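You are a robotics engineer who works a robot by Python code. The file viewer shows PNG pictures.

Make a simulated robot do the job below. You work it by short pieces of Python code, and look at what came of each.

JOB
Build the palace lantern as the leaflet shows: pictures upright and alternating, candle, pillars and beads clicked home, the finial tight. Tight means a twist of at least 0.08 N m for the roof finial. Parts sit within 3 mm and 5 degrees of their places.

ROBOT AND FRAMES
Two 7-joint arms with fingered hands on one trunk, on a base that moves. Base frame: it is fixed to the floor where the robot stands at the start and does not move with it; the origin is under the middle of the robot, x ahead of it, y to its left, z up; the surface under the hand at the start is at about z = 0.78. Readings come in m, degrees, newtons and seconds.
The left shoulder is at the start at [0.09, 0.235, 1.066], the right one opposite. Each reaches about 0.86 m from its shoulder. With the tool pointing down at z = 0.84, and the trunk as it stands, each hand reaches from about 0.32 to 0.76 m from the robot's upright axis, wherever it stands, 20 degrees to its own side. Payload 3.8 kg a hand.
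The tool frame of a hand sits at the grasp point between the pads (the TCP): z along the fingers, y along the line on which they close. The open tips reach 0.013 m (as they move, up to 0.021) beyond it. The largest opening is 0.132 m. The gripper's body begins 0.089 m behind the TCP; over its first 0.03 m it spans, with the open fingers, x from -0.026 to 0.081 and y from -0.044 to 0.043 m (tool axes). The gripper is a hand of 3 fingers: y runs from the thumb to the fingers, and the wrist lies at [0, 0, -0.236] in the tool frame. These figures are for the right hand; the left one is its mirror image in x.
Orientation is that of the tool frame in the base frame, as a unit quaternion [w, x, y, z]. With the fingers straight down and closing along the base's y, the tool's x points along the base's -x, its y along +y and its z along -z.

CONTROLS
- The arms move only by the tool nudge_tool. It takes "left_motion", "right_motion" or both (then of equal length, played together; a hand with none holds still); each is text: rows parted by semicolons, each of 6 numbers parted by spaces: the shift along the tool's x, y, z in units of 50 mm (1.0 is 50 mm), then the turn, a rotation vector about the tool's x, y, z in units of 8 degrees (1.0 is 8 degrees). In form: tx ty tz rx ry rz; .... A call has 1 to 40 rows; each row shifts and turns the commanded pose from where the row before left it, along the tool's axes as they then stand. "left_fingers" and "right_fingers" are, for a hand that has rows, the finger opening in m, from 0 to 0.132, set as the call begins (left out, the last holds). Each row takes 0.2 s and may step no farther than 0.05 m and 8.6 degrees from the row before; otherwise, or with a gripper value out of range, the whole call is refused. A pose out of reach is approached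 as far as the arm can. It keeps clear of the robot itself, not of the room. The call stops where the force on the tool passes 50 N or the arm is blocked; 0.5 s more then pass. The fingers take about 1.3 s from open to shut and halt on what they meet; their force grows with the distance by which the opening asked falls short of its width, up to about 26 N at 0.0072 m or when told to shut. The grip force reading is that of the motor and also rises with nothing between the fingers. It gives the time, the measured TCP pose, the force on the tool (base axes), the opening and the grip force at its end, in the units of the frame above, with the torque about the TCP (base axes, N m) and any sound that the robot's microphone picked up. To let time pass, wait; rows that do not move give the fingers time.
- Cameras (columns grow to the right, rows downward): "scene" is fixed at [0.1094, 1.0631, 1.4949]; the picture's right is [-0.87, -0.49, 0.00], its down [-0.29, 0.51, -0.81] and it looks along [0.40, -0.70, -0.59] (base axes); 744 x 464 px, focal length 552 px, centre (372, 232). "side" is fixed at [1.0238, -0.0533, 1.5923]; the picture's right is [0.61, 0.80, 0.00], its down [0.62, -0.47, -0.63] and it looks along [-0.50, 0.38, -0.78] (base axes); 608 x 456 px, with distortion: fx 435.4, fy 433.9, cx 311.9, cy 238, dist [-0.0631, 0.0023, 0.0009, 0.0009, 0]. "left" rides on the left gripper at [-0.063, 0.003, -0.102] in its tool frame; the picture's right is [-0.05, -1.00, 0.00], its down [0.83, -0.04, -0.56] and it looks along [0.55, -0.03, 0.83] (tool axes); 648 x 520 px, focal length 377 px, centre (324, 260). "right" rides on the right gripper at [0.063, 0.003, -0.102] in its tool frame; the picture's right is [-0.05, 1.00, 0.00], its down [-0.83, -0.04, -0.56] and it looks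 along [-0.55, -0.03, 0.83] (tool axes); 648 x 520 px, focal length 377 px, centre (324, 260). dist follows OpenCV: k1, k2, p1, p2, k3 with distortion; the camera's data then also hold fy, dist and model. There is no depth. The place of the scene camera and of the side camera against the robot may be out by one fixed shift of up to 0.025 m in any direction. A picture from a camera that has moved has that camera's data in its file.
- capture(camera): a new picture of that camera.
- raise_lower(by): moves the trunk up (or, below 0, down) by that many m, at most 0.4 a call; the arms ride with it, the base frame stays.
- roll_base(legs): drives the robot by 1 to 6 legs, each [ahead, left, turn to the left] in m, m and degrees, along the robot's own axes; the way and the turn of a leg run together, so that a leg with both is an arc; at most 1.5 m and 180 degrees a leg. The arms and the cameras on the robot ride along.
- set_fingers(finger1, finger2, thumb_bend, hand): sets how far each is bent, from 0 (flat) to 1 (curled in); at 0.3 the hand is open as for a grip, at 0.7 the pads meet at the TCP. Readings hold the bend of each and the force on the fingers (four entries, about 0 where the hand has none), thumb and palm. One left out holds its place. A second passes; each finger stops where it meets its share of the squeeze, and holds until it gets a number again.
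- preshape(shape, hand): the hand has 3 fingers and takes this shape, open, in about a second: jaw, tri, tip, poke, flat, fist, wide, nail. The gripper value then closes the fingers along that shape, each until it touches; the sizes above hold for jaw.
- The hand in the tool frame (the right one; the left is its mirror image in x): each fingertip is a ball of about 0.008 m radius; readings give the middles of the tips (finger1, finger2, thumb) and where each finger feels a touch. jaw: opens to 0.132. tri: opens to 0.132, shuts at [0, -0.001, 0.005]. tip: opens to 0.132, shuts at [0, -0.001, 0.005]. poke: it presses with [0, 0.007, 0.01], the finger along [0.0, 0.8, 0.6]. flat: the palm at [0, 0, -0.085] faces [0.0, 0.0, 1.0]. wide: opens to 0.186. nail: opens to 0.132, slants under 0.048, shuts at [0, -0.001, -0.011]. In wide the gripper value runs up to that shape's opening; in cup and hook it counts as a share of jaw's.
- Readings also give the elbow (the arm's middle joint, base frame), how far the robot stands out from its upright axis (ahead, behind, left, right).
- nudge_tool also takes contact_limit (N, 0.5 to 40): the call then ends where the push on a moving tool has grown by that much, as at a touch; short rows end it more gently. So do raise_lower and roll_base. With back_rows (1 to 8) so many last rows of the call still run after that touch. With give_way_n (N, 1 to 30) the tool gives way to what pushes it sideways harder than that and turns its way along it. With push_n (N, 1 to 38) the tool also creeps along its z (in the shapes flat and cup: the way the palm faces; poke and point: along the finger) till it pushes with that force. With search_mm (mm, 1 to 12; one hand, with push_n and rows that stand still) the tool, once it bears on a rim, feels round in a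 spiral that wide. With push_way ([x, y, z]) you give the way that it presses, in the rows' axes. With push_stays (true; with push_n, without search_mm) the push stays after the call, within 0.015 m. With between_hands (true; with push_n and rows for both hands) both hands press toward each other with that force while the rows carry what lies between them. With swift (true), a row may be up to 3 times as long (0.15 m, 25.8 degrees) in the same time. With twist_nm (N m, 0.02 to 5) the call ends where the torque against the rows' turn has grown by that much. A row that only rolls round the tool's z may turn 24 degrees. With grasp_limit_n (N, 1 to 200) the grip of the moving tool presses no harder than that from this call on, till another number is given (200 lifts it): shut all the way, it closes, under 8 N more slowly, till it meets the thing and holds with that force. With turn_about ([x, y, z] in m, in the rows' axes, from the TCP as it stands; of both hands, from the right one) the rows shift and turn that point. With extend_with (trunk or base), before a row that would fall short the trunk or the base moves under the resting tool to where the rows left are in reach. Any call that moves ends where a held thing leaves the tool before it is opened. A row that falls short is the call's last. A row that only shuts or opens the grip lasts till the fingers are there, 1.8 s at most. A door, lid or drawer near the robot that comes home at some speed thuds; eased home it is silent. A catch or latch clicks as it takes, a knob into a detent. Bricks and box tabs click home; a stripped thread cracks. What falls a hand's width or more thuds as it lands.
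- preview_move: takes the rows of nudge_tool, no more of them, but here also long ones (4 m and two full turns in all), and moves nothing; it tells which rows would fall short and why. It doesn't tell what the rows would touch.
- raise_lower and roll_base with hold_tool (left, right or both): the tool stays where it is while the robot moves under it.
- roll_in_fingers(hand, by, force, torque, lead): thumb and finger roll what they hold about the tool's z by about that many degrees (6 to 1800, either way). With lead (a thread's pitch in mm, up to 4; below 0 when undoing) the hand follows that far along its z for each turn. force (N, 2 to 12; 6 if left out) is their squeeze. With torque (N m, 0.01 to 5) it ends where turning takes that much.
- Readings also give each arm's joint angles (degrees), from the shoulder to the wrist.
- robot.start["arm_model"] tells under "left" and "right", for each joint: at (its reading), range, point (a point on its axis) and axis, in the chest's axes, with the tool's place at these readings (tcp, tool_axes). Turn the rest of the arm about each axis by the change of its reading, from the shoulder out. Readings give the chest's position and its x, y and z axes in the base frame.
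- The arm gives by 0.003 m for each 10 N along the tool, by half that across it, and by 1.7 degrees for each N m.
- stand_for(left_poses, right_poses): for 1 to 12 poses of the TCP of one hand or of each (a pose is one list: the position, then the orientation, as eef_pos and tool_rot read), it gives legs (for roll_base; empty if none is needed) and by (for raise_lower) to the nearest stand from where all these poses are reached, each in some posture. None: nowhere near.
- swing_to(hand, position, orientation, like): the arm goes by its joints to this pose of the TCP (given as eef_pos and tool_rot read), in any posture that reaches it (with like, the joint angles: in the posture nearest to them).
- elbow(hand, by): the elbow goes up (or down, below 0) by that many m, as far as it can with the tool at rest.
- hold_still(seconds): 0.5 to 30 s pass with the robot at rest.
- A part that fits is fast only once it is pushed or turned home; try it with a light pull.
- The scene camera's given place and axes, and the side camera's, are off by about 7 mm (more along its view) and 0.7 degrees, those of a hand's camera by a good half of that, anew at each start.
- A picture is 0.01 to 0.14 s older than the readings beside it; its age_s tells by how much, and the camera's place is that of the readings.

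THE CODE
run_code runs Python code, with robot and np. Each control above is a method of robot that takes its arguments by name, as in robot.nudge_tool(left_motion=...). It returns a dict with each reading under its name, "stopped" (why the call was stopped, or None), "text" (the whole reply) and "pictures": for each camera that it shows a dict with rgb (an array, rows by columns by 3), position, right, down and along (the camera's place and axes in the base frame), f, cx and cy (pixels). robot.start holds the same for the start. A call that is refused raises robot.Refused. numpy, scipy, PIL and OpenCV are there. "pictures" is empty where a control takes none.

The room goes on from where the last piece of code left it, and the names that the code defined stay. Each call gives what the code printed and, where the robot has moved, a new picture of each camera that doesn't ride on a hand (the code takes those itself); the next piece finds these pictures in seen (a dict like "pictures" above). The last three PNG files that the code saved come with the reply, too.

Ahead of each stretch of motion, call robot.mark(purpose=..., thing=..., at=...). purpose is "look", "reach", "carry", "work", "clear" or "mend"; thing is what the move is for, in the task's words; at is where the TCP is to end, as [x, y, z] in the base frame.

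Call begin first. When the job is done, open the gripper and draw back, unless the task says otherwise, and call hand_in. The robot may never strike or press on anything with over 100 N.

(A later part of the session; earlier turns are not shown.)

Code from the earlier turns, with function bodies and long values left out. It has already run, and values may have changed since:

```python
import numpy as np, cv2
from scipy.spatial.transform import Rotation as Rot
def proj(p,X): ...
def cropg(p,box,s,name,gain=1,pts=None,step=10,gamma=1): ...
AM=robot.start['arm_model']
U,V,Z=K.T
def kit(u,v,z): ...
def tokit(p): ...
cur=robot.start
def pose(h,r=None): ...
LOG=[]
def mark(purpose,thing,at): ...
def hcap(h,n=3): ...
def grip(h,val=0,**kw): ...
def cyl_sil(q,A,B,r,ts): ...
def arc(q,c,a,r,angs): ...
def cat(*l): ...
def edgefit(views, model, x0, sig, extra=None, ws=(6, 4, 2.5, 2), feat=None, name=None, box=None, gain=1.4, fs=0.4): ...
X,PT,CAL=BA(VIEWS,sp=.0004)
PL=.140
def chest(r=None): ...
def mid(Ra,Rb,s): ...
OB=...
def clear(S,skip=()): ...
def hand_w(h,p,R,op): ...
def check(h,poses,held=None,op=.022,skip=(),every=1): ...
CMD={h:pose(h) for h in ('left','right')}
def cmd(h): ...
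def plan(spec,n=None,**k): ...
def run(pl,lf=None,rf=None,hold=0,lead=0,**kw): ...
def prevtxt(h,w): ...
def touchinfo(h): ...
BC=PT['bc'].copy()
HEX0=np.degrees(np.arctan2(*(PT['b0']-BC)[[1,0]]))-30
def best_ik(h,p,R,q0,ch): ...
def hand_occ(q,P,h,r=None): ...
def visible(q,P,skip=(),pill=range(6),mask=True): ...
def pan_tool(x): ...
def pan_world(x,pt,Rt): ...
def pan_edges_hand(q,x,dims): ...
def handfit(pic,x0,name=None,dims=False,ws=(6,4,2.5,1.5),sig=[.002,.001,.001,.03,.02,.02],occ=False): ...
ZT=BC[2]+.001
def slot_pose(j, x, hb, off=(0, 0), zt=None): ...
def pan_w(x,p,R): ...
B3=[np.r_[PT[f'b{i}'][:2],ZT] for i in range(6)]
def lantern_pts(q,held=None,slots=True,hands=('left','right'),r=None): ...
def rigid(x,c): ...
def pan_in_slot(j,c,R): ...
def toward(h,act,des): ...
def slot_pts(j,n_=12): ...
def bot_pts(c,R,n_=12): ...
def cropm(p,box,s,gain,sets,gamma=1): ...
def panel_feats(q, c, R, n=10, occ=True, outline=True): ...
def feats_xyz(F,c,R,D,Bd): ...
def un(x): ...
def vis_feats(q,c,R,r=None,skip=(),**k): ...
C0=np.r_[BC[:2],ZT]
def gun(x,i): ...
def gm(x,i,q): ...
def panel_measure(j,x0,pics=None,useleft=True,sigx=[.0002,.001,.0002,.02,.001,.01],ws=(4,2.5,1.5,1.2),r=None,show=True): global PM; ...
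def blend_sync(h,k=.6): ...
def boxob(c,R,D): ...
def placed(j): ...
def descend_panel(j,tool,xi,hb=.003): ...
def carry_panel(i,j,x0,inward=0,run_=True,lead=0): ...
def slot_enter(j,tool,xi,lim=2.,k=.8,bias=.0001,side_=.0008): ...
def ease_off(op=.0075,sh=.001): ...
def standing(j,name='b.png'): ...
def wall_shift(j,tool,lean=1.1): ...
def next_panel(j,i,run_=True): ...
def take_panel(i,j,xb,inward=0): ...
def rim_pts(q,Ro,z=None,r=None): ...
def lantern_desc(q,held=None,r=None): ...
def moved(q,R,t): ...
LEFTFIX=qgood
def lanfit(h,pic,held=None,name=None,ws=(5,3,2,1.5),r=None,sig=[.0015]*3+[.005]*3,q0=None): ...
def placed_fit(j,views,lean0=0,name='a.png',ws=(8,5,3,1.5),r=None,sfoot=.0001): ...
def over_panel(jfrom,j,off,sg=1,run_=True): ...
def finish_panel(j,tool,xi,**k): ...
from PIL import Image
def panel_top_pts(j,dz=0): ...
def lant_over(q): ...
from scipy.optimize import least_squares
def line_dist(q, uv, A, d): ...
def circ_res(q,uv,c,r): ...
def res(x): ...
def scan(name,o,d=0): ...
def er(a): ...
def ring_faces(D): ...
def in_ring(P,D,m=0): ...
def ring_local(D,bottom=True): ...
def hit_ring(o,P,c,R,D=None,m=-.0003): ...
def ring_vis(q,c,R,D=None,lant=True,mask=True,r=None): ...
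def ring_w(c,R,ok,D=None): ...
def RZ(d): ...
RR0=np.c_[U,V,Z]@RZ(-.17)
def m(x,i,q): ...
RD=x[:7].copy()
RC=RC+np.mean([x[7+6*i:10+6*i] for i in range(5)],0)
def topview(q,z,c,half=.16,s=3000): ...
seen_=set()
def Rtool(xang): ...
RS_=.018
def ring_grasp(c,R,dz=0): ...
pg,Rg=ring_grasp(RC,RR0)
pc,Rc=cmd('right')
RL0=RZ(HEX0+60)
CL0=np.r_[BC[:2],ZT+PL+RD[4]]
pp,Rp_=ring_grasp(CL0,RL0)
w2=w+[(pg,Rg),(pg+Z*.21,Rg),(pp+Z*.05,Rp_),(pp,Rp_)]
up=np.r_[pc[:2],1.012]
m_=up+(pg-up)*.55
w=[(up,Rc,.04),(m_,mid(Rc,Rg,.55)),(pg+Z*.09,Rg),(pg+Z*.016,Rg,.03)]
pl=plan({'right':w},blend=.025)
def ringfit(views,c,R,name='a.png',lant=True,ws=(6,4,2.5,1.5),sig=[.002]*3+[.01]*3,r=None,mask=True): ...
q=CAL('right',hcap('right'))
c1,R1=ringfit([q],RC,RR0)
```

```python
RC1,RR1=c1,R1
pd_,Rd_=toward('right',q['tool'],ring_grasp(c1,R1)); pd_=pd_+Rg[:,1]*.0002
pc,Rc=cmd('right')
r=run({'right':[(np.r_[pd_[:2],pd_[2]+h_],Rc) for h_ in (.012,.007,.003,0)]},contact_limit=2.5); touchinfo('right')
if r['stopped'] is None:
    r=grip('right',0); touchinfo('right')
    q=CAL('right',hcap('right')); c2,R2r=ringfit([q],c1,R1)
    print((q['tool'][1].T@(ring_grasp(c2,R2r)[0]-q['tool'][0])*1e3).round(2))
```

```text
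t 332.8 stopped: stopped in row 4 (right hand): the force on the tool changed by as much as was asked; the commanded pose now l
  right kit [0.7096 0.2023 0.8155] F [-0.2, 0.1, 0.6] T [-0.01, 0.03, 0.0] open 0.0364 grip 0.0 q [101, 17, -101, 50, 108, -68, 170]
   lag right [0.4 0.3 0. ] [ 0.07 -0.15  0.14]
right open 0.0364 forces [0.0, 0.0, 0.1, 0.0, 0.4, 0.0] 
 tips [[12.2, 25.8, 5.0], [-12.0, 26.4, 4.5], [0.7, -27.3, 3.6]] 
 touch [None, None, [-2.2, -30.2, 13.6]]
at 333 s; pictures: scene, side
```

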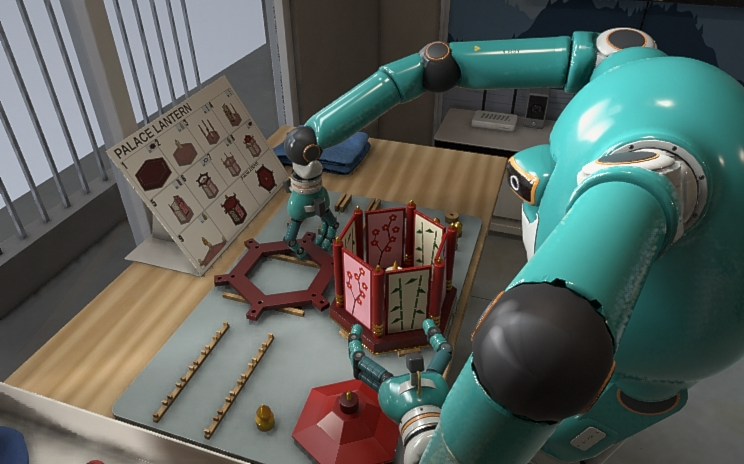

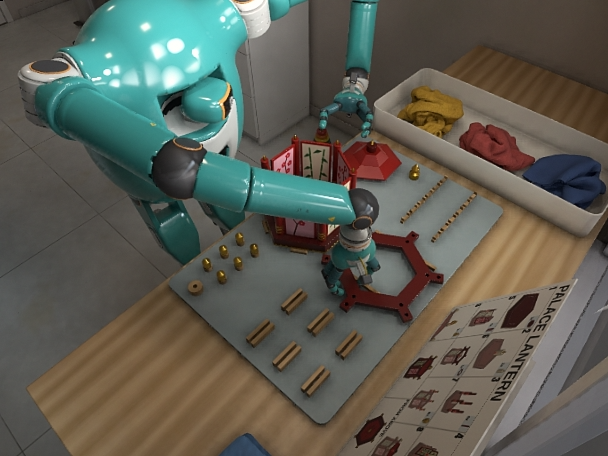

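```python
pc,Rc=cmd('right'); d=Rc[:,0]*.003+Rc[:,1]*.0003
zt_=pd_[2]-.0002
r=run({'right':[(pc+d*.5+Z*.0006,Rc),(pc+d+Z*.0004,Rc),(np.r_[(pc+d)[:2],(pc[2]+zt_)/2],Rc),(np.r_[(pc+d)[:2],zt_],Rc)]},rf=.033,contact_limit=2.5); touchinfo('right')
q=CAL('right',hcap('right')); c2,R2r=ringfit([q],c1,R1)
print((q['tool'][1].T@(ring_grasp(c2,R2r)[0]-q['tool'][0])*1e3).round(2))
```

```text
t 334.4 stopped: stopped in row 4 (right hand): the force on the tool changed by as much as was asked; the commanded pose now l
  right kit [0.7122 0.1994 0.8147] F [-1.3, -2.0, 0.9] T [-0.03, 0.02, -0.03] open 0.0317 grip 0.0 q [101, 17, -101, 49, 108, -68, 169]
   lag right [ 0.6 -0.9  0. ] [-0.04 -0.11  0.14]
right open 0.0317 forces [0.1, 0.0, 0.0, 0.0, 2.7, 0.0] 
 tips [[11.5, 25.4, 6.3], [-12.0, 24.5, 6.0], [-0.2, -25.0, 3.7]] 
 touch [None, None, [-3.8, -26.9, 10.1]]
ring moved by [ 0.95 -1.57  0.63] [-0.08 -0.11  0.45] sd [0.08 0.04 0.12] [0.06 0.06 0.04] e 0.23 [np.int64(115)]
[-2.02 -0.26  1.18]
at 334 s; pictures: scene, side, a.png
```

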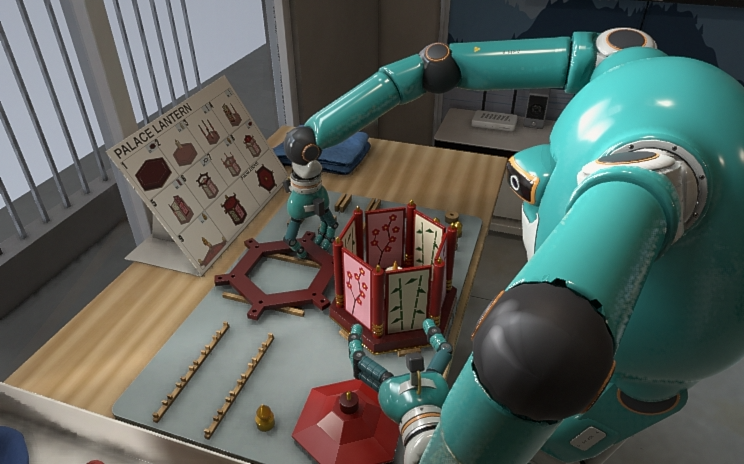

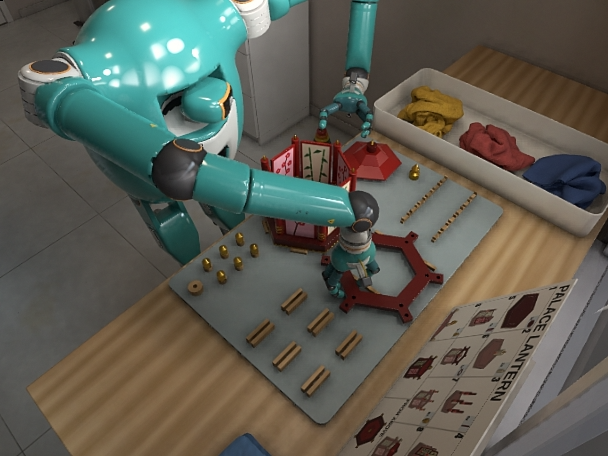

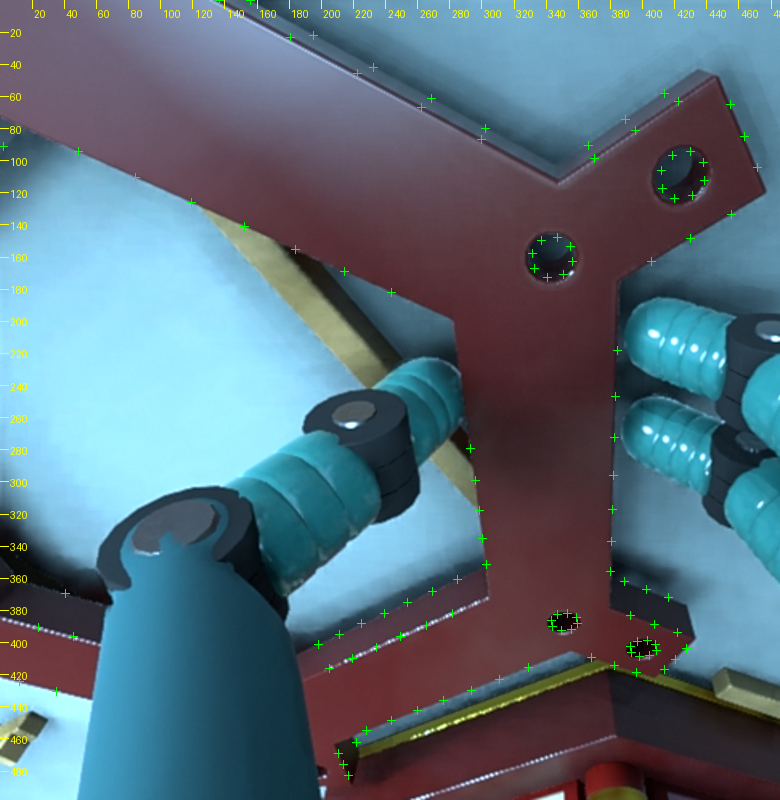

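```python
pc,Rc=cmd('right'); d=Rc[:,1]*.0016
r=run({'right':[(pc+d,Rc),(pc+d-Z*.0012,Rc)]},contact_limit=4); touchinfo('right')
r=grip('right',0); touchinfo('right')
q=CAL('right',hcap('right')); c3,R3r=ringfit([q],c2,R2r)
print((q['tool'][1].T@(ring_grasp(c3,R3r)[0]-q['tool'][0])*1e3).round(2))
```

```text
t 335.3 stopped: 
  right kit [0.7121 0.1981 0.8144] F [1.0, -1.6, 2.0] T [0.02, 0.01, -0.03] open 0.0328 grip 0.1 q [101, 17, -101, 49, 108, -68, 170]
   lag right [ 1.3 -0.8  0.9] [ 0.07 -0.15  0.14]
right open 0.0328 forces [0.0, 0.0, 0.1, 0.0, 3.6, 0.0] 
 tips [[11.5, 25.4, 6.3], [-12.0, 24.5, 6.0], [-0.4, -26.8, 3.8]] 
 touch [None, None, [-4.9, -27.5, 12.0]]
t 336.4 stopped: 
  right kit [0.7109 0.1969 0.8137] F [0.52, -0.88, 0.7] T [0.02, 0.02, -0.02] open 0.0268 grip 25.8 q [101, 17, -101, 49, 108, -68, 169]
right open 0.0268 forces [12.1, 12.1, 0.0, 0.0, 24.3, 0.0] 
 tips [[12.2, 20.1, 5.3], [-12.2, 20.1, 5.7], [-0.5, -22.3, 4.0]] 
 touch [[10.9, 15.7, 5.6], [-11.8, 15.2, 4.2], [-0.7, -16.0, 3.8]]
ring moved by [-0.46 -2.9   0.19] [-0.16  0.1  -0.28] sd [0.09 0.04 0.11] [0.06 0.06 0.04] e 0.26 [np.int64(112)]
[-1.51 -0.24 -0.27]
at 336 s; pictures: scene, side, a.png
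```

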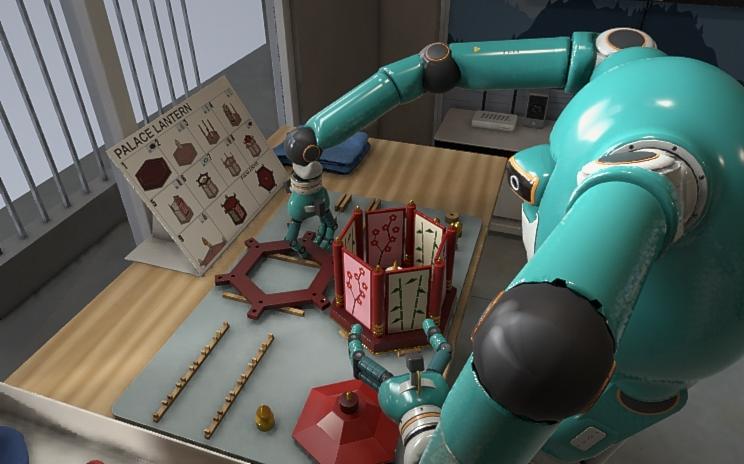

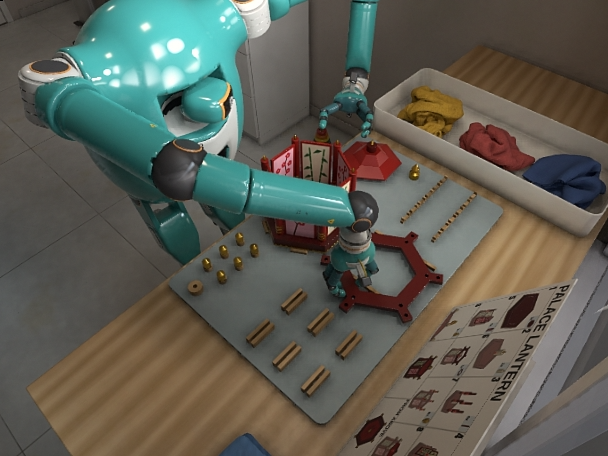

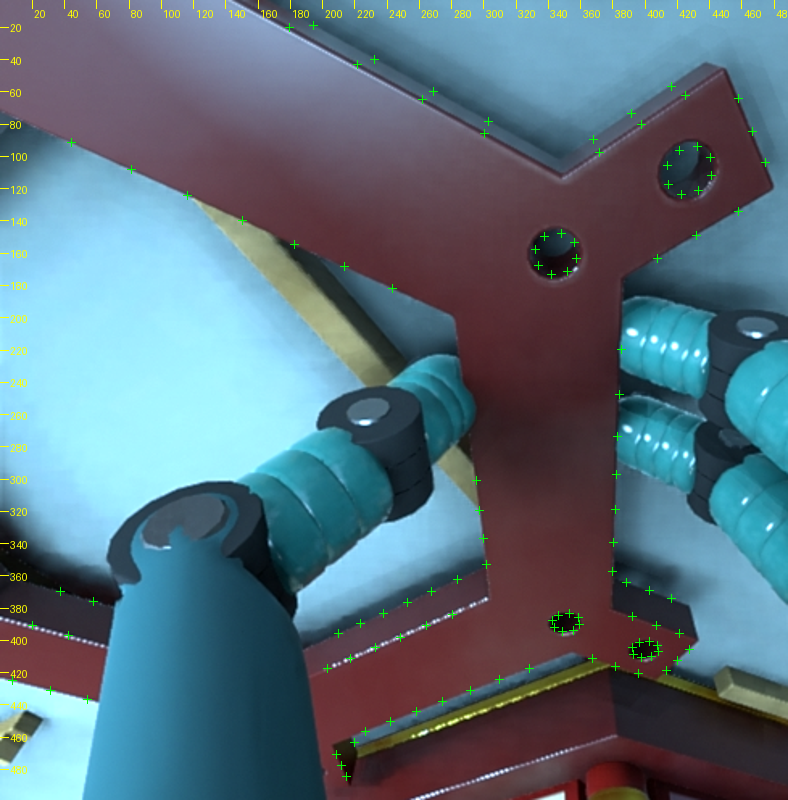

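```python
def to_hand(tool,c,R): return tool[1].T@(c-tool[0]),tool[1].T@R
def from_hand(tool,H_): return tool[0]+tool[1]@H_[0],tool[1]@H_[1]
RH=to_hand(q['tool'],c3,R3r); RH0=RH
pc,Rc=cmd('right')
mark('carry','top ring',pp)
r=run({'right':[(pc+Z*h_+U*u_,Rc) for h_,u_ in ((.003,0),(.009,.001),(.019,.003),(.030,.005),(.036,.006))]},hold=3); touchinfo('right')
def ring_in_hand(RH,name='a.png',ws=(10,6,4,2.5,1.5),sig=[.001]*3+[.04]*3,pic=None):
    q=CAL('right',pic or hcap('right')); c,R=from_hand(q['tool'],RH); piv=q['tool'][0]+q['tool'][1][:,2]*.0045
    ok=ring_vis(q,c,R,lant=False); P=ring_w(c,R,np.ones(len(ok),bool))[0]; ok&=~hand_occ(q,P,'right')
    def un(x): Rr,t=rigid(x,piv); return Rr@c+t,Rr@R
    x,sd_,e=edgefit([q],lambda x,i,q:ring_w(*un(x),ok),np.zeros(6),sig,ws=ws,name=name,gain=1.5)
    H_=to_hand(q['tool'],*un(x)); print('ring in hand',(H_[0]*1e3).round(2),'turn since the grip (tool axes)',np.degrees(Rot.from_matrix(H_[1]@RH0[1].T).as_rotvec()).round(2),'sd',np.degrees(sd_[3:]).round(2),'e',round(e,2),ok.sum()); return H_
RH=ring_in_hand(RH)
```

```text
t 338.1 stopped: 
  right kit [0.7169 0.1986 0.849 ] F [0.11, 0.3, -0.89] T [-0.08, 0.0, 0.01] open 0.0268 grip 25.4 q [104, 19, -99, 50, 108, -71, 169]
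   lag right [ 0.1 -0.3 -0.5] [-0.17  0.19  0.14]
right open 0.0268 forces [12.2, 12.0, 0.1, 0.0, 24.2, 0.1] 
 tips [[12.2, 20.1, 5.3], [-12.2, 20.1, 5.7], [-0.5, -22.3, 4.0]] 
 touch [[11.2, 14.7, 4.7], [-11.5, 14.8, 4.1], [-0.1, -16.4, 3.0]]
ring in hand [-19.79 -83.41   0.32] turn since the grip (tool axes) [-0.46  0.47 -0.06] sd [0.08 0.07 0.04] e 0.26 110
at 338 s; pictures: scene, side, a.png
```

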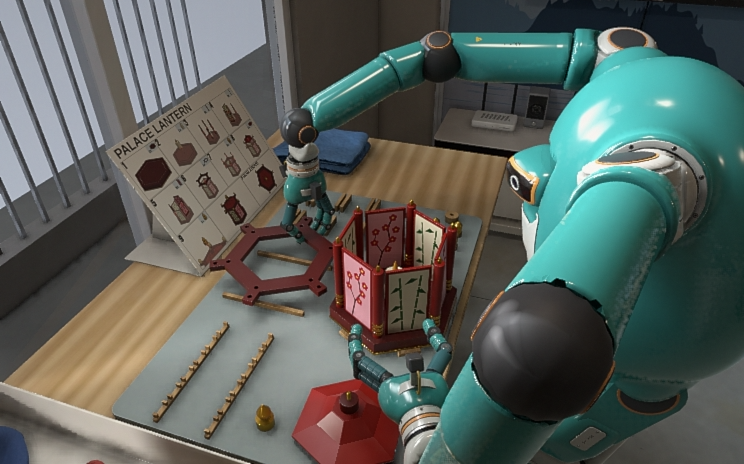

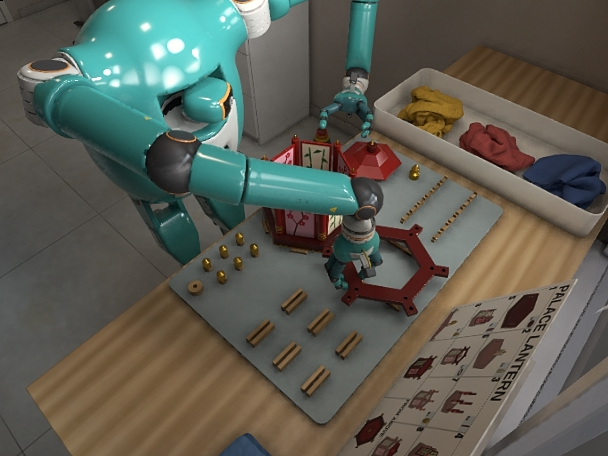

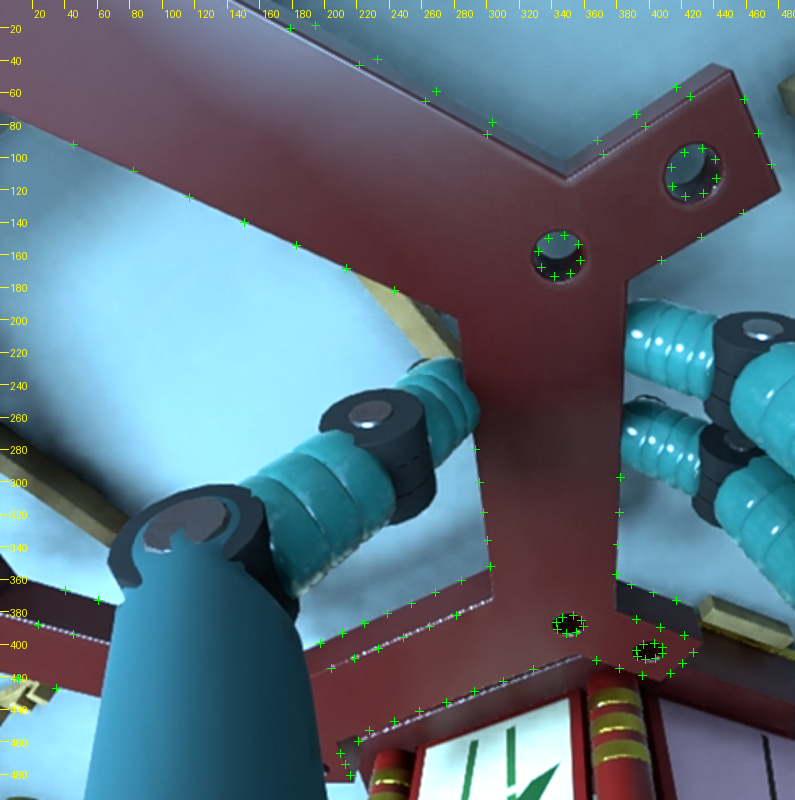

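```python
def ring_tool(RH,c,R): Rt=R@RH[1].T; return c-Rt@RH[0],Rt
def ring_sph(c,R):
    P=[er(30+60*i)*r_ for i in range(6) for r_ in (.09,.11,.128)]+[er(60*i)*.09+er(60*i+90)*s for i in range(6) for s in (-.025,0,.025)]
    return np.c_[c+(np.array(P)-Z*.006)@R.T,np.full(len(P),.009)]
pc,Rc=cmd('right'); pT,RT_=ring_tool(RH,CL0+Z*.022,RL0)
p1=np.r_[pc[:2],pT[2]+.014]; m_=(p1+pT)/2; m_[2]=pT[2]+.03
w=[(p1,Rc,.04),(m_,mid(Rc,RT_,.5)),(pT+Z*.014,RT_),(pT,RT_,.012)]
n_,t_=prevtxt('right',w); print(n_,t_); pl=plan({'right':w},blend=.02)
P=[a for A,B in zip([cmd('right')]+pl['right'][:-1],pl['right']) for a in (((A[0]+B[0])/2,mid(A[1],B[1],.5)),B)]
cl=[clear(ring_sph(*from_hand(a,RH)),('ring',)) for a in P]; print(cl)
SL2=hand_w('left',*pose('left'),.085)
print(min((np.linalg.norm(ring_sph(*from_hand(a,RH))[:,None,:3]-SL2[None,:,:3],axis=2)-SL2[None,:,3]-.009).min() for a in P))
```

```text
14 every row is in reach
[(26, 'base'), (26, 'pil0'), (26, 'pil0'), (26, 'pil0'), (26, 'pil0'), (26, 'pil0'), (26, 'pil0'), (32, 'pil0'), (25, 'pil0'), (24, 'pil0'), (24, 'pil0'), (28, 'pil5'), (27, 'pil0'), (28, 'pil0'), (35, 'pil0'), (40, 'pil5'), (41, 'pil1'), (29, 'pil1'), (29, 'pil1'), (28, 'pil1'), (24, 'pil3'), (22, 'pil3'), (18, 'pil3'), (16, 'pil5'), (12, 'pil5'), (8, 'pil3'), (7, 'pil3'), (6, 'pil3')]
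0.07763270800567247
at 338 s; pictures: scene, side
```

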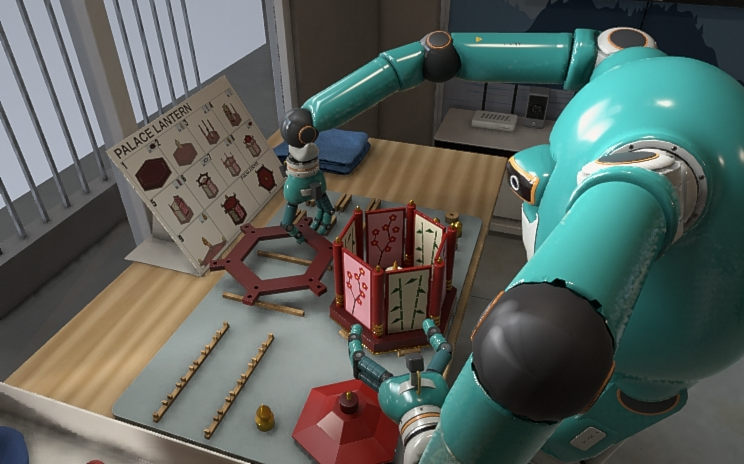

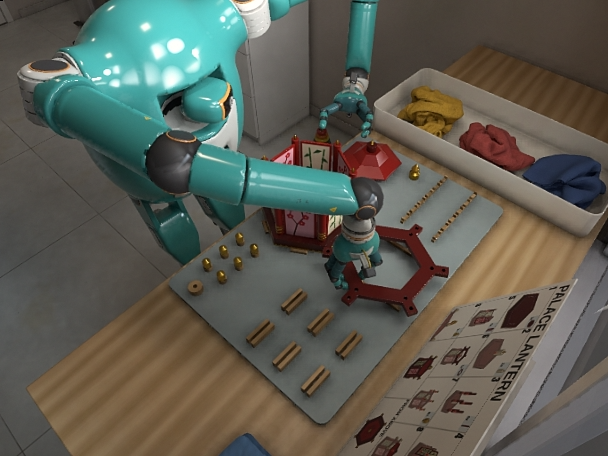

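```python
OB.pop('ring',None)
r=run(pl,hold=2); touchinfo('right')
Rp=hcap('right'); Lp=hcap('left')
RH=ring_in_hand(RH,pic=Rp,name='b.png',ws=(6,4,2.5,1.5))
Image.fromarray(np.hstack([Lp['rgb'],Rp['rgb']])).resize((1944,780),Image.LANCZOS).save('a.png')
```

```text
t 341.4 stopped: 
  right kit [0.559  0.2391 0.9938] F [0.17, -0.76, -1.27] T [-0.04, -0.08, 0.02] open 0.0268 grip 25.8 q [118, 33, -88, 94, 108, -78, 143]
   lag right [-0.3  0.3 -1.5] [-0.14 -0.06 -0.18]
right open 0.0268 forces [12.0, 11.7, 0.0, 0.0, 23.6, 0.0] 
 tips [[12.2, 20.1, 5.3], [-12.2, 20.1, 5.7], [-0.5, -22.3, 4.0]] 
 touch [[11.2, 15.3, 4.6], [-11.6, 14.9, 5.4], [0.2, -15.8, 2.5]]
ring in hand [-19.65 -83.59   0.55] turn since the grip (tool axes) [-0.59  0.95  0.  ] sd [0.07 0.07 0.05] e 0.28 106
at 341 s; pictures: scene, side, b.png, a.png
```

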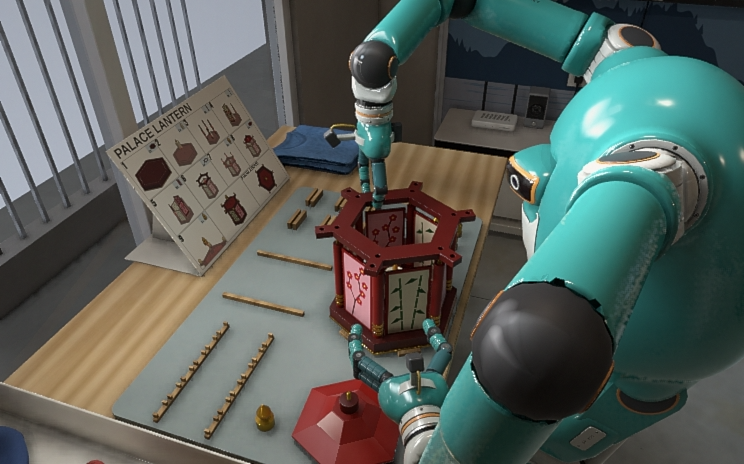

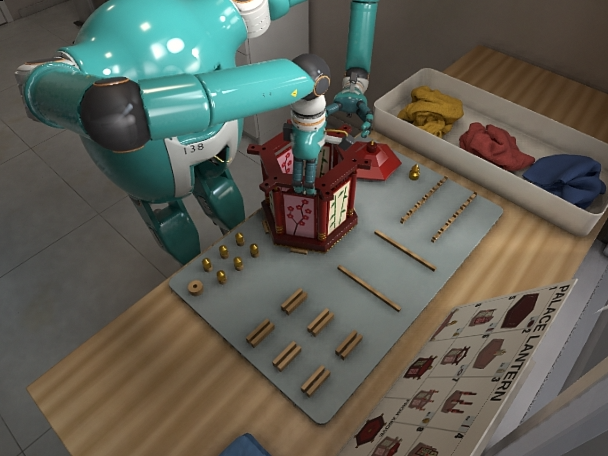

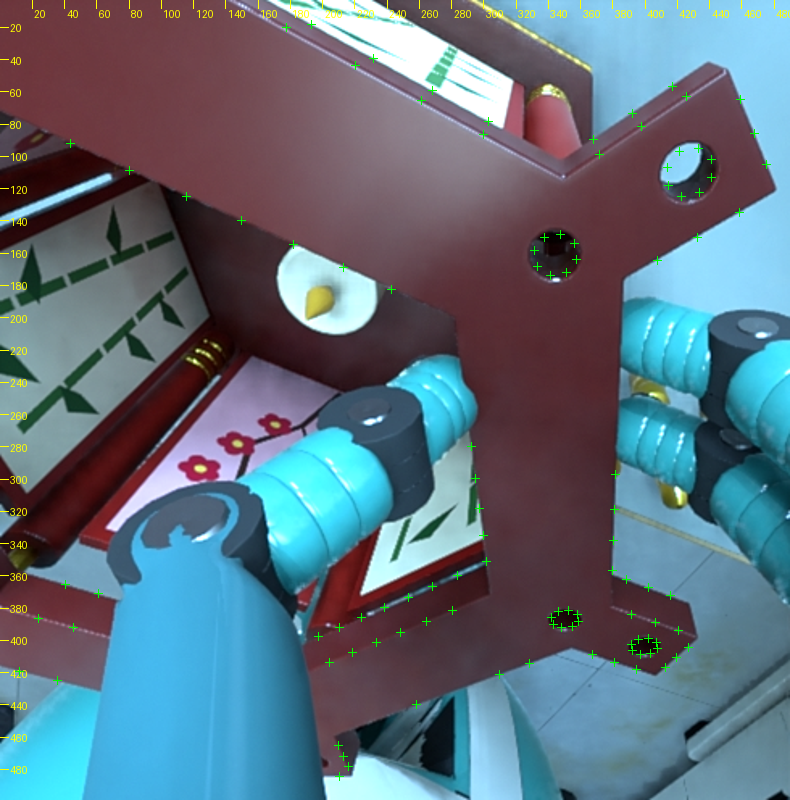

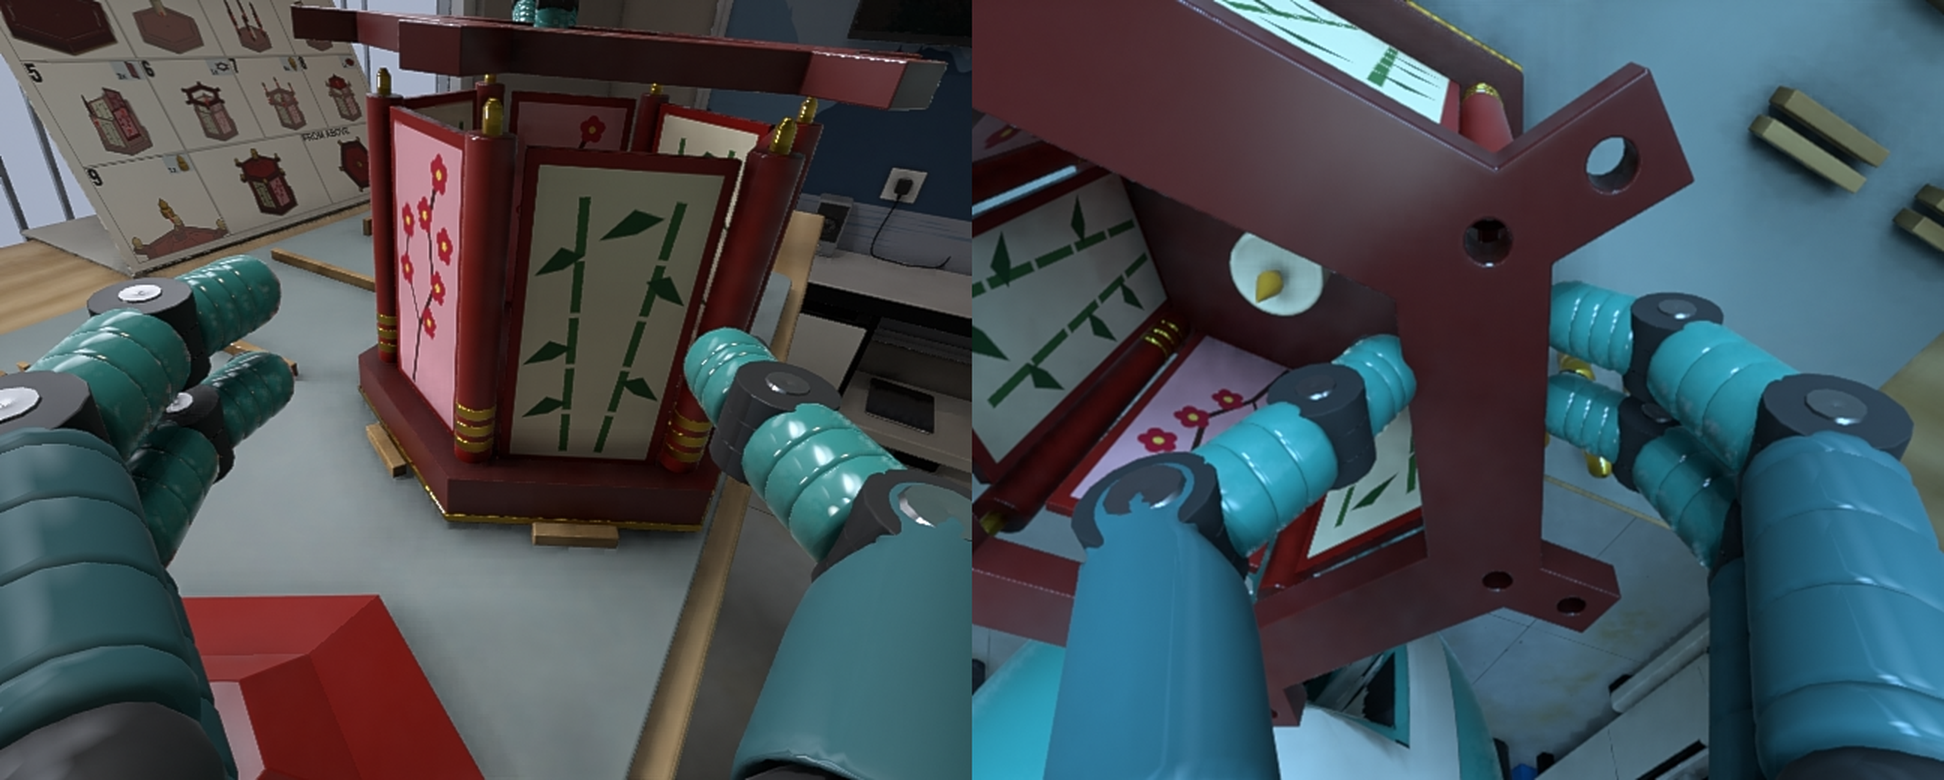

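```python
def ring_vert(q,c,R):
    AO,AI,EW,ER,TH=RD[:5]; P=[]; r0=AO/np.cos(np.pi/6)-EW*np.tan(np.pi/6)
    for i in range(6):
        e=er(60*i+30); s=er(60*i+120)
        for a in (e*ER+s*EW,e*ER-s*EW,e*r0+s*EW,e*r0-s*EW): P+=[a-Z*TH*f for f in (.25,.5,.75)]
    P=np.array(P); Pw=c+P@R.T; o=q['position']; ol=R.T@(o-c); d=ol-P; L=np.linalg.norm(d,axis=1)[:,None]; d/=L
    bad=in_ring(P[:,None]+d[:,None]*np.arange(.002,.28,.002)[None,:,None],RD,-.0002).any(1)
    return P[~bad&visible(q,Pw,mask=False)]
def behind_ring(q,P,c,R,m=.001):
    ol=R.T@(q['position']-c); Pl=(P-c)@R; d=ol-Pl; L=np.linalg.norm(d,axis=1)[:,None]; d/=L
    return in_ring(Pl[:,None]+d[:,None]*np.arange(.003,.3,.001)[None,:,None],RD,m).any(1)
def peg_pts(q):
    L=[cyl_sil(q,B3[i]+Z*PL,B3[i]+Z*(PL+.007),.00335,[.25,.55,.85]) for i in range(6)]; P,T=cat(*L)
    ok=np.concatenate([visible(q,P[6*i:6*i+6],(f'pil{i}',),mask=False) for i in range(6)]); return P[ok],T[ok]
def candle_pts(q):
    return arc(q,np.r_[BC[:2],.8815],Z,.0172,np.arange(-90,271,30))
def ring_measure(RH,pics=None,name='a.png',ws=(5,3,2,1.5,1.2),xo=None):
    global RM
    pics=pics or {h:hcap(h) for h in ('right','left')}; RM=pics
    qr=CAL('right',pics['right']); qr=moved(qr,*rigid(np.r_[kit(.5e-3,.3e-3,2.5e-3),0,0,0] if xo is None else xo,C0))
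    ql=dict(LEFTFIX); ql['rgb']=pics['left']['rgb']; ql.pop('hm',None); VV=[qr,ql]; c,R=from_hand(qr['tool'],RH); LD=[];RP_=[]
    Pl,Tl,kind,_=ring_local(RD)
    for i,q in enumerate(VV):
        P,T,G=lantern_desc(q); P=P-G[:,1]*.0001
        if i: P,T=cat((P,T),peg_pts(q))
        ok=~behind_ring(q,P,c,R); LD.append((P[ok],T[ok]))
        ok=ring_vis(q,c,R,mask=(i==0)); Pw=c+Pl@R.T
        if i: ok&=(kind<2); ok&=~behind_ring(q,Pw,c,R,-.0002)
        ok&=~hand_occ(q,Pw,'right'); A=(Pl[ok],Tl[ok])
        if i: v=ring_vert(q,c,R); A=cat(A,(v,np.tile(Z,(len(v),1))))
        RP_.append(A)
    def un(x): return c+x[:3],Rot.from_rotvec(x[3:6]).as_matrix()@R
    def gm(x,i,q):
        c_,R_=un(x); P,T=cat(LD[i],(c_+RP_[i][0]@R_.T,RP_[i][1]@R_.T)); Rr,t=rigid(x[6+6*i:12+6*i],C0); return P@Rr.T+t,T@Rr.T
    x,sd_,e=edgefit(VV,gm,np.zeros(18),[.002]*3+[.01]*3+[.0015]*3+[.004]*3+[.0003]*3+[.001]*3,ws=ws,name=name,gain=1.6)
    c_,R_=un(x); qr2=moved(qr,*rigid(x[6:12],C0))
    print('ring off its seat',(tokit(c_-CL0)*1e3).round(2),'turned',np.degrees(tokit(Rot.from_matrix(R_@RL0.T).as_rotvec())).round(2),'sd',(sd_[:3]*1e3).round(2),np.degrees(sd_[3:6]).round(2),'e',round(e,2),[len(a[0]) for a in LD+RP_],'cam',(tokit(x[6:9])*1e3).round(1),np.degrees(tokit(x[9:12])).round(2))
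    print('holes',[(tokit(c_+R_@(er(30+60*(i-1))*.1-Z*RD[4])-B3[i]-Z*PL)*1e3).round(1).tolist() for i in range(6)])
    return (c_,R_),qr2['tool']
rp,tool=ring_measure(RH,{'right':Rp,'left':Lp})
```

```text
ring off its seat [ 0.41  0.22 18.84] turned [ 0.82  0.11 -0.25] sd [0.17 0.23 0.14] [0.09 0.06 0.09] e 0.22 [24, 134, 107, 186] cam [ 0.6 -2.6 -1.4] [-0.89 -0.56  0.03]
holes [[0.7, 0.1, 19.4], [0.8, 0.5, 20.3], [0.5, 0.8, 19.7], [0.1, 0.7, 18.3], [-0.0, 0.3, 17.4], [0.3, -0.0, 18.0]]
at 341 s; pictures: a.png
```

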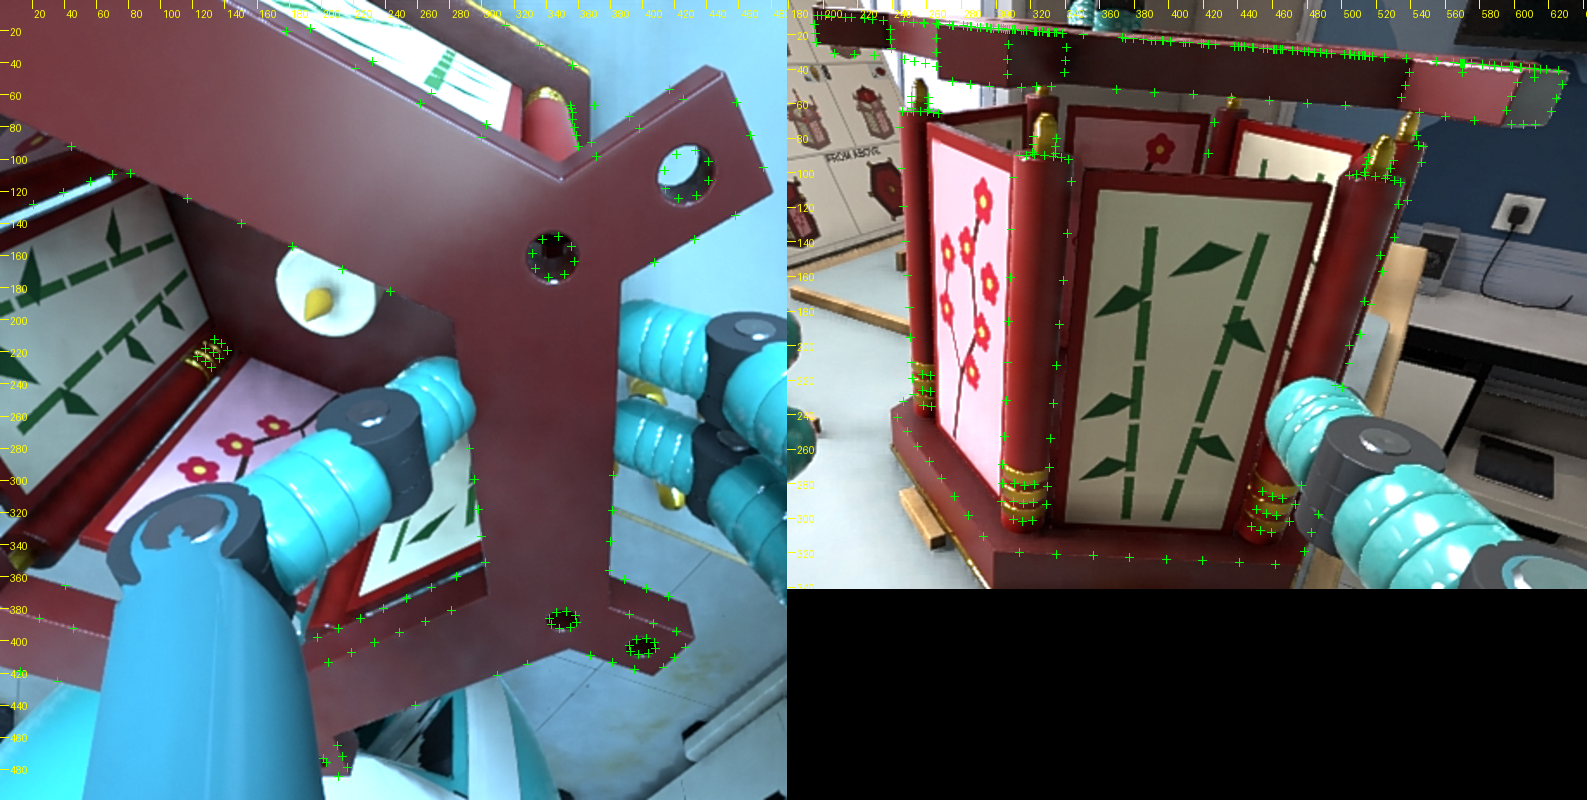

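```python
ql=dict(LEFTFIX); ql['rgb']=Lp['rgb']
Pl,Tl,kind,_=ring_local(RD)
Pw=rp[0]+Pl@rp[1].T
sets=[(proj(ql,Pw[kind==0]),(0,255,0)),(proj(ql,Pw[kind==1]),(0,255,255)),(proj(ql,rp[0]+ring_vert(ql,*rp)@rp[1].T),(255,255,0))]
cropm(ql,(185,0,420,100),8,2,sets).save('a.png'); cropm(ql,(410,10,645,110),8,2,sets).save('b.png')
c_,R_=from_hand(CAL('right',Rp)['tool'],RH); print('by the arm alone',(tokit(c_-CL0)*1e3).round(2),np.degrees(tokit(Rot.from_matrix(R_@RL0.T).as_rotvec())).round(2))
```

```text
by the arm alone [-0.08  0.7  20.08] [-0.02 -0.54 -0.24]
at 341 s; pictures: a.png, b.png
```

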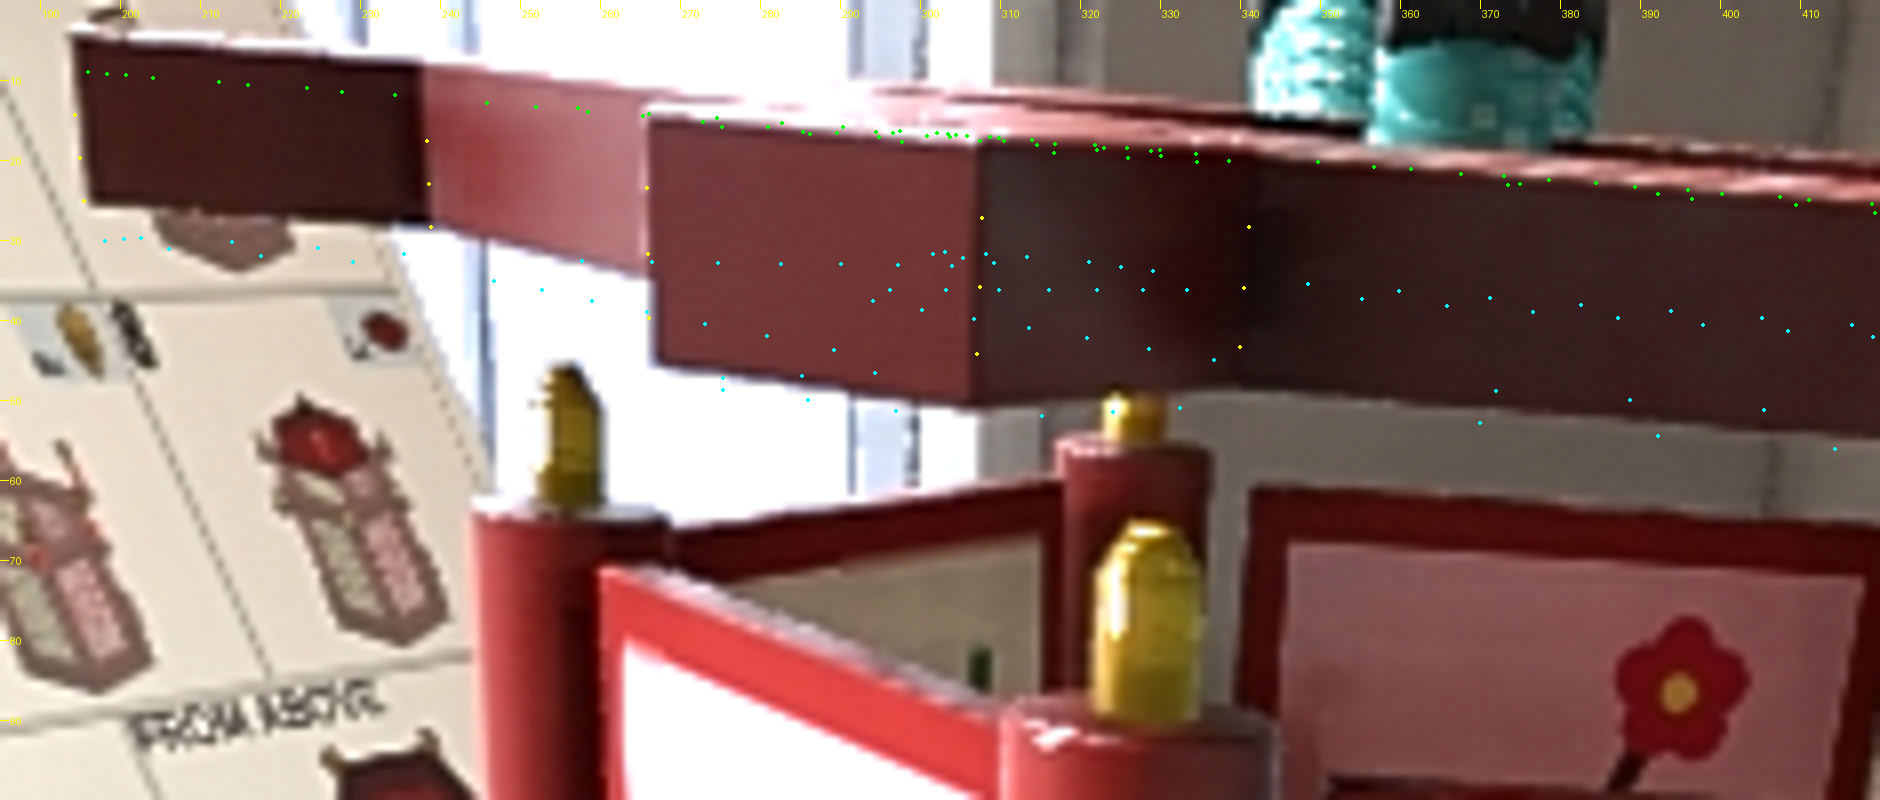

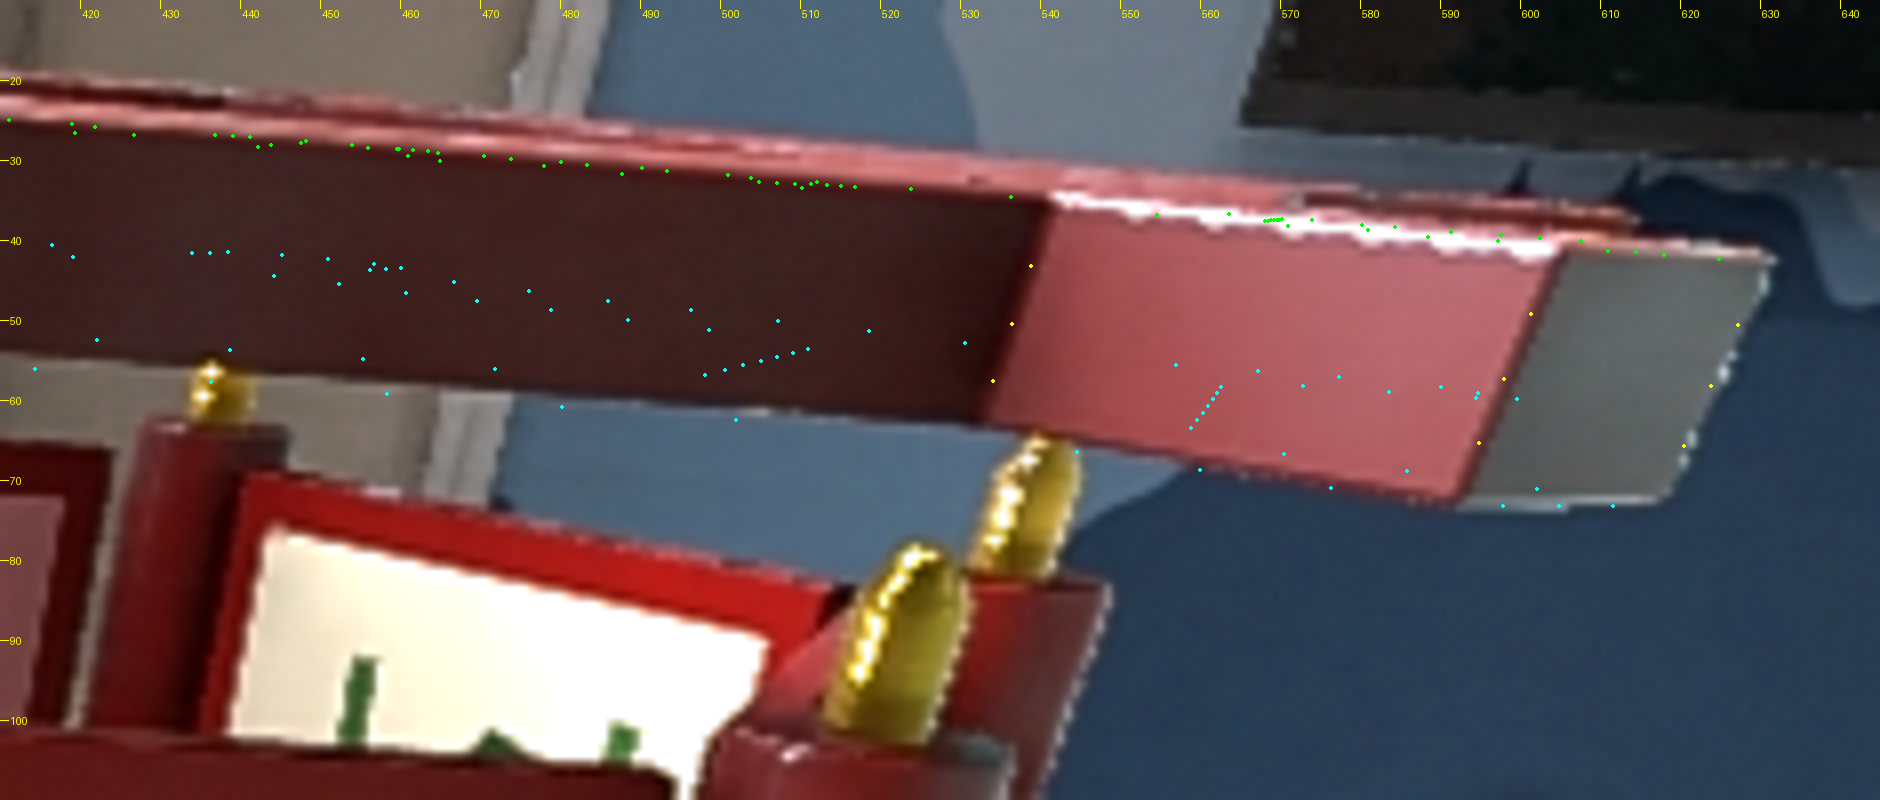

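```python
def ear_corner(i,sg,end,bot,D=None):
    D=RD if D is None else D; r0=D[0]/np.cos(np.pi/6)-D[2]*np.tan(np.pi/6); a=30+60*(i-1)   # i = lantern index
    return er(a)*(D[3] if end else r0)+er(a+90)*D[2]*sg-Z*D[4]*bot
obs=[((0,1,1,0),(194,4.3)),((0,1,1,1),(196.2,25.6)),((0,1,0,0),(237.5,8.2)),((0,1,0,1),(239,28.2)),((1,-1,1,0),(266,14.3)),((1,-1,1,1),(266.7,45.6)),((1,1,1,0),(307.8,17.8)),((1,1,1,1),(307,51)),((1,1,0,1),(340,48.5)),
((2,-1,0,0),(541.3,35.3)),((2,-1,0,1),(532.7,63.3)),((2,-1,1,0),(605.3,41.7)),((2,-1,1,1),(592.7,73.3)),((2,1,1,0),(631.7,42)),((2,1,1,1),(618.3,72.7)),((3,-1,1,0),(614.7,37.3))]
def pnp(obs,q,x0):
    def f(x):
        D=RD.copy(); D[4]+=x[6]; D[3]+=x[7]; R=Rot.from_rotvec(x[3:6]).as_matrix()@RL0
        return np.r_[(proj(q,CL0+x[:3]+np.array([ear_corner(*a,D) for a,b in obs])@R.T)-np.array([b for a,b in obs])).ravel()/.4,x[6:]/.0003]
    s=least_squares(f,x0,x_scale=.001,loss='soft_l1'); sd=np.sqrt(np.diag(np.linalg.inv(s.jac.T@s.jac)))
    print((tokit(s.x[:3])*1e3).round(2),np.degrees(tokit(s.x[3:6])).round(2),(s.x[6:]*1e3).round(2),'sd',(sd[:3]*1e3).round(2),np.degrees(sd[3:6]).round(2)); print((s.fun*.4).round(1)); return s.x
xr=pnp(obs,ql,np.r_[0,0,.02,0,0,0,0,0])
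```

```text
[-0.04  0.29 21.11] [-0.03 -0.55 -0.38] [-0.31  0.03] sd [0.22 0.36 0.15] [0.07 0.05 0.07]
[-0.2  0.  -0.2 -0.2  0.9 -0.4  0.4  0.6 -0.2 -0.2 -0.3  0.2  0.4  0.3 -0.   0.3 -0.2 -0.   0.9 -0.2  0.1 -0.1  0.1 -0.2 -0.4 -0.4 -0.   0.9 -0.1 -0.1 -0.1
  0.3 -0.4  0. ]
at 341 s; pictures: none, as the robot has not moved
```

```python
RD[4]=.0114; CL0=np.r_[BC[:2],ZT+PL+RD[4]]
c_=CL0+kit(-.05e-3,.4e-3,21.1e-3); R_=Rot.from_rotvec(np.radians(kit(-.03,-.6,-.32))).as_matrix()@RL0
pc,Rc=cmd('right'); dR=RL0@R_.T
def at_h(h_): return CL0+Z*h_+dR@(pc-c_),dR@Rc
hs=[.0175,.014,.012,.0105,.009,.007,.0045,.002,.0005,-.0007]
r=run({'right':[at_h(h_) for h_ in hs]},contact_limit=2.5); touchinfo('right')
print('commanded height',(CMD['right'][0][2]-at_h(0)[0][2])*1e3)
Rp=hcap('right'); Lp=hcap('left')
cropg(Lp,(185,10,645,130),4,'a.png',2); cropg(Rp,(260,60,500,420),3,'b.png',1.6)
```

```text
t 343.9 stopped: stopped in row 10 (right hand): the force on the tool changed by as much as was asked; the commanded pose now 
  right kit [0.5595 0.2397 0.9749] F [0.0, 0.2, 0.5] T [-0.07, -0.08, 0.0] open 0.0269 grip 26.4 q [116, 32, -90, 94, 108, -76, 142]
   lag right [-0.2  1.   0. ] [-0.13 -0.19  0.01]
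right open 0.0269 forces [12.4, 11.8, 0.0, 0.1, 24.2, 0.1] 
 tips [[12.2, 20.1, 5.3], [-12.2, 20.1, 5.7], [-0.5, -22.3, 4.0]] 
 touch [[10.4, 15.2, 5.2], [-12.1, 13.9, 4.4], [0.3, -16.2, 2.7]]
commanded height 1.3782072918935295
at 344 s; pictures: scene, side, a.png, b.png
```

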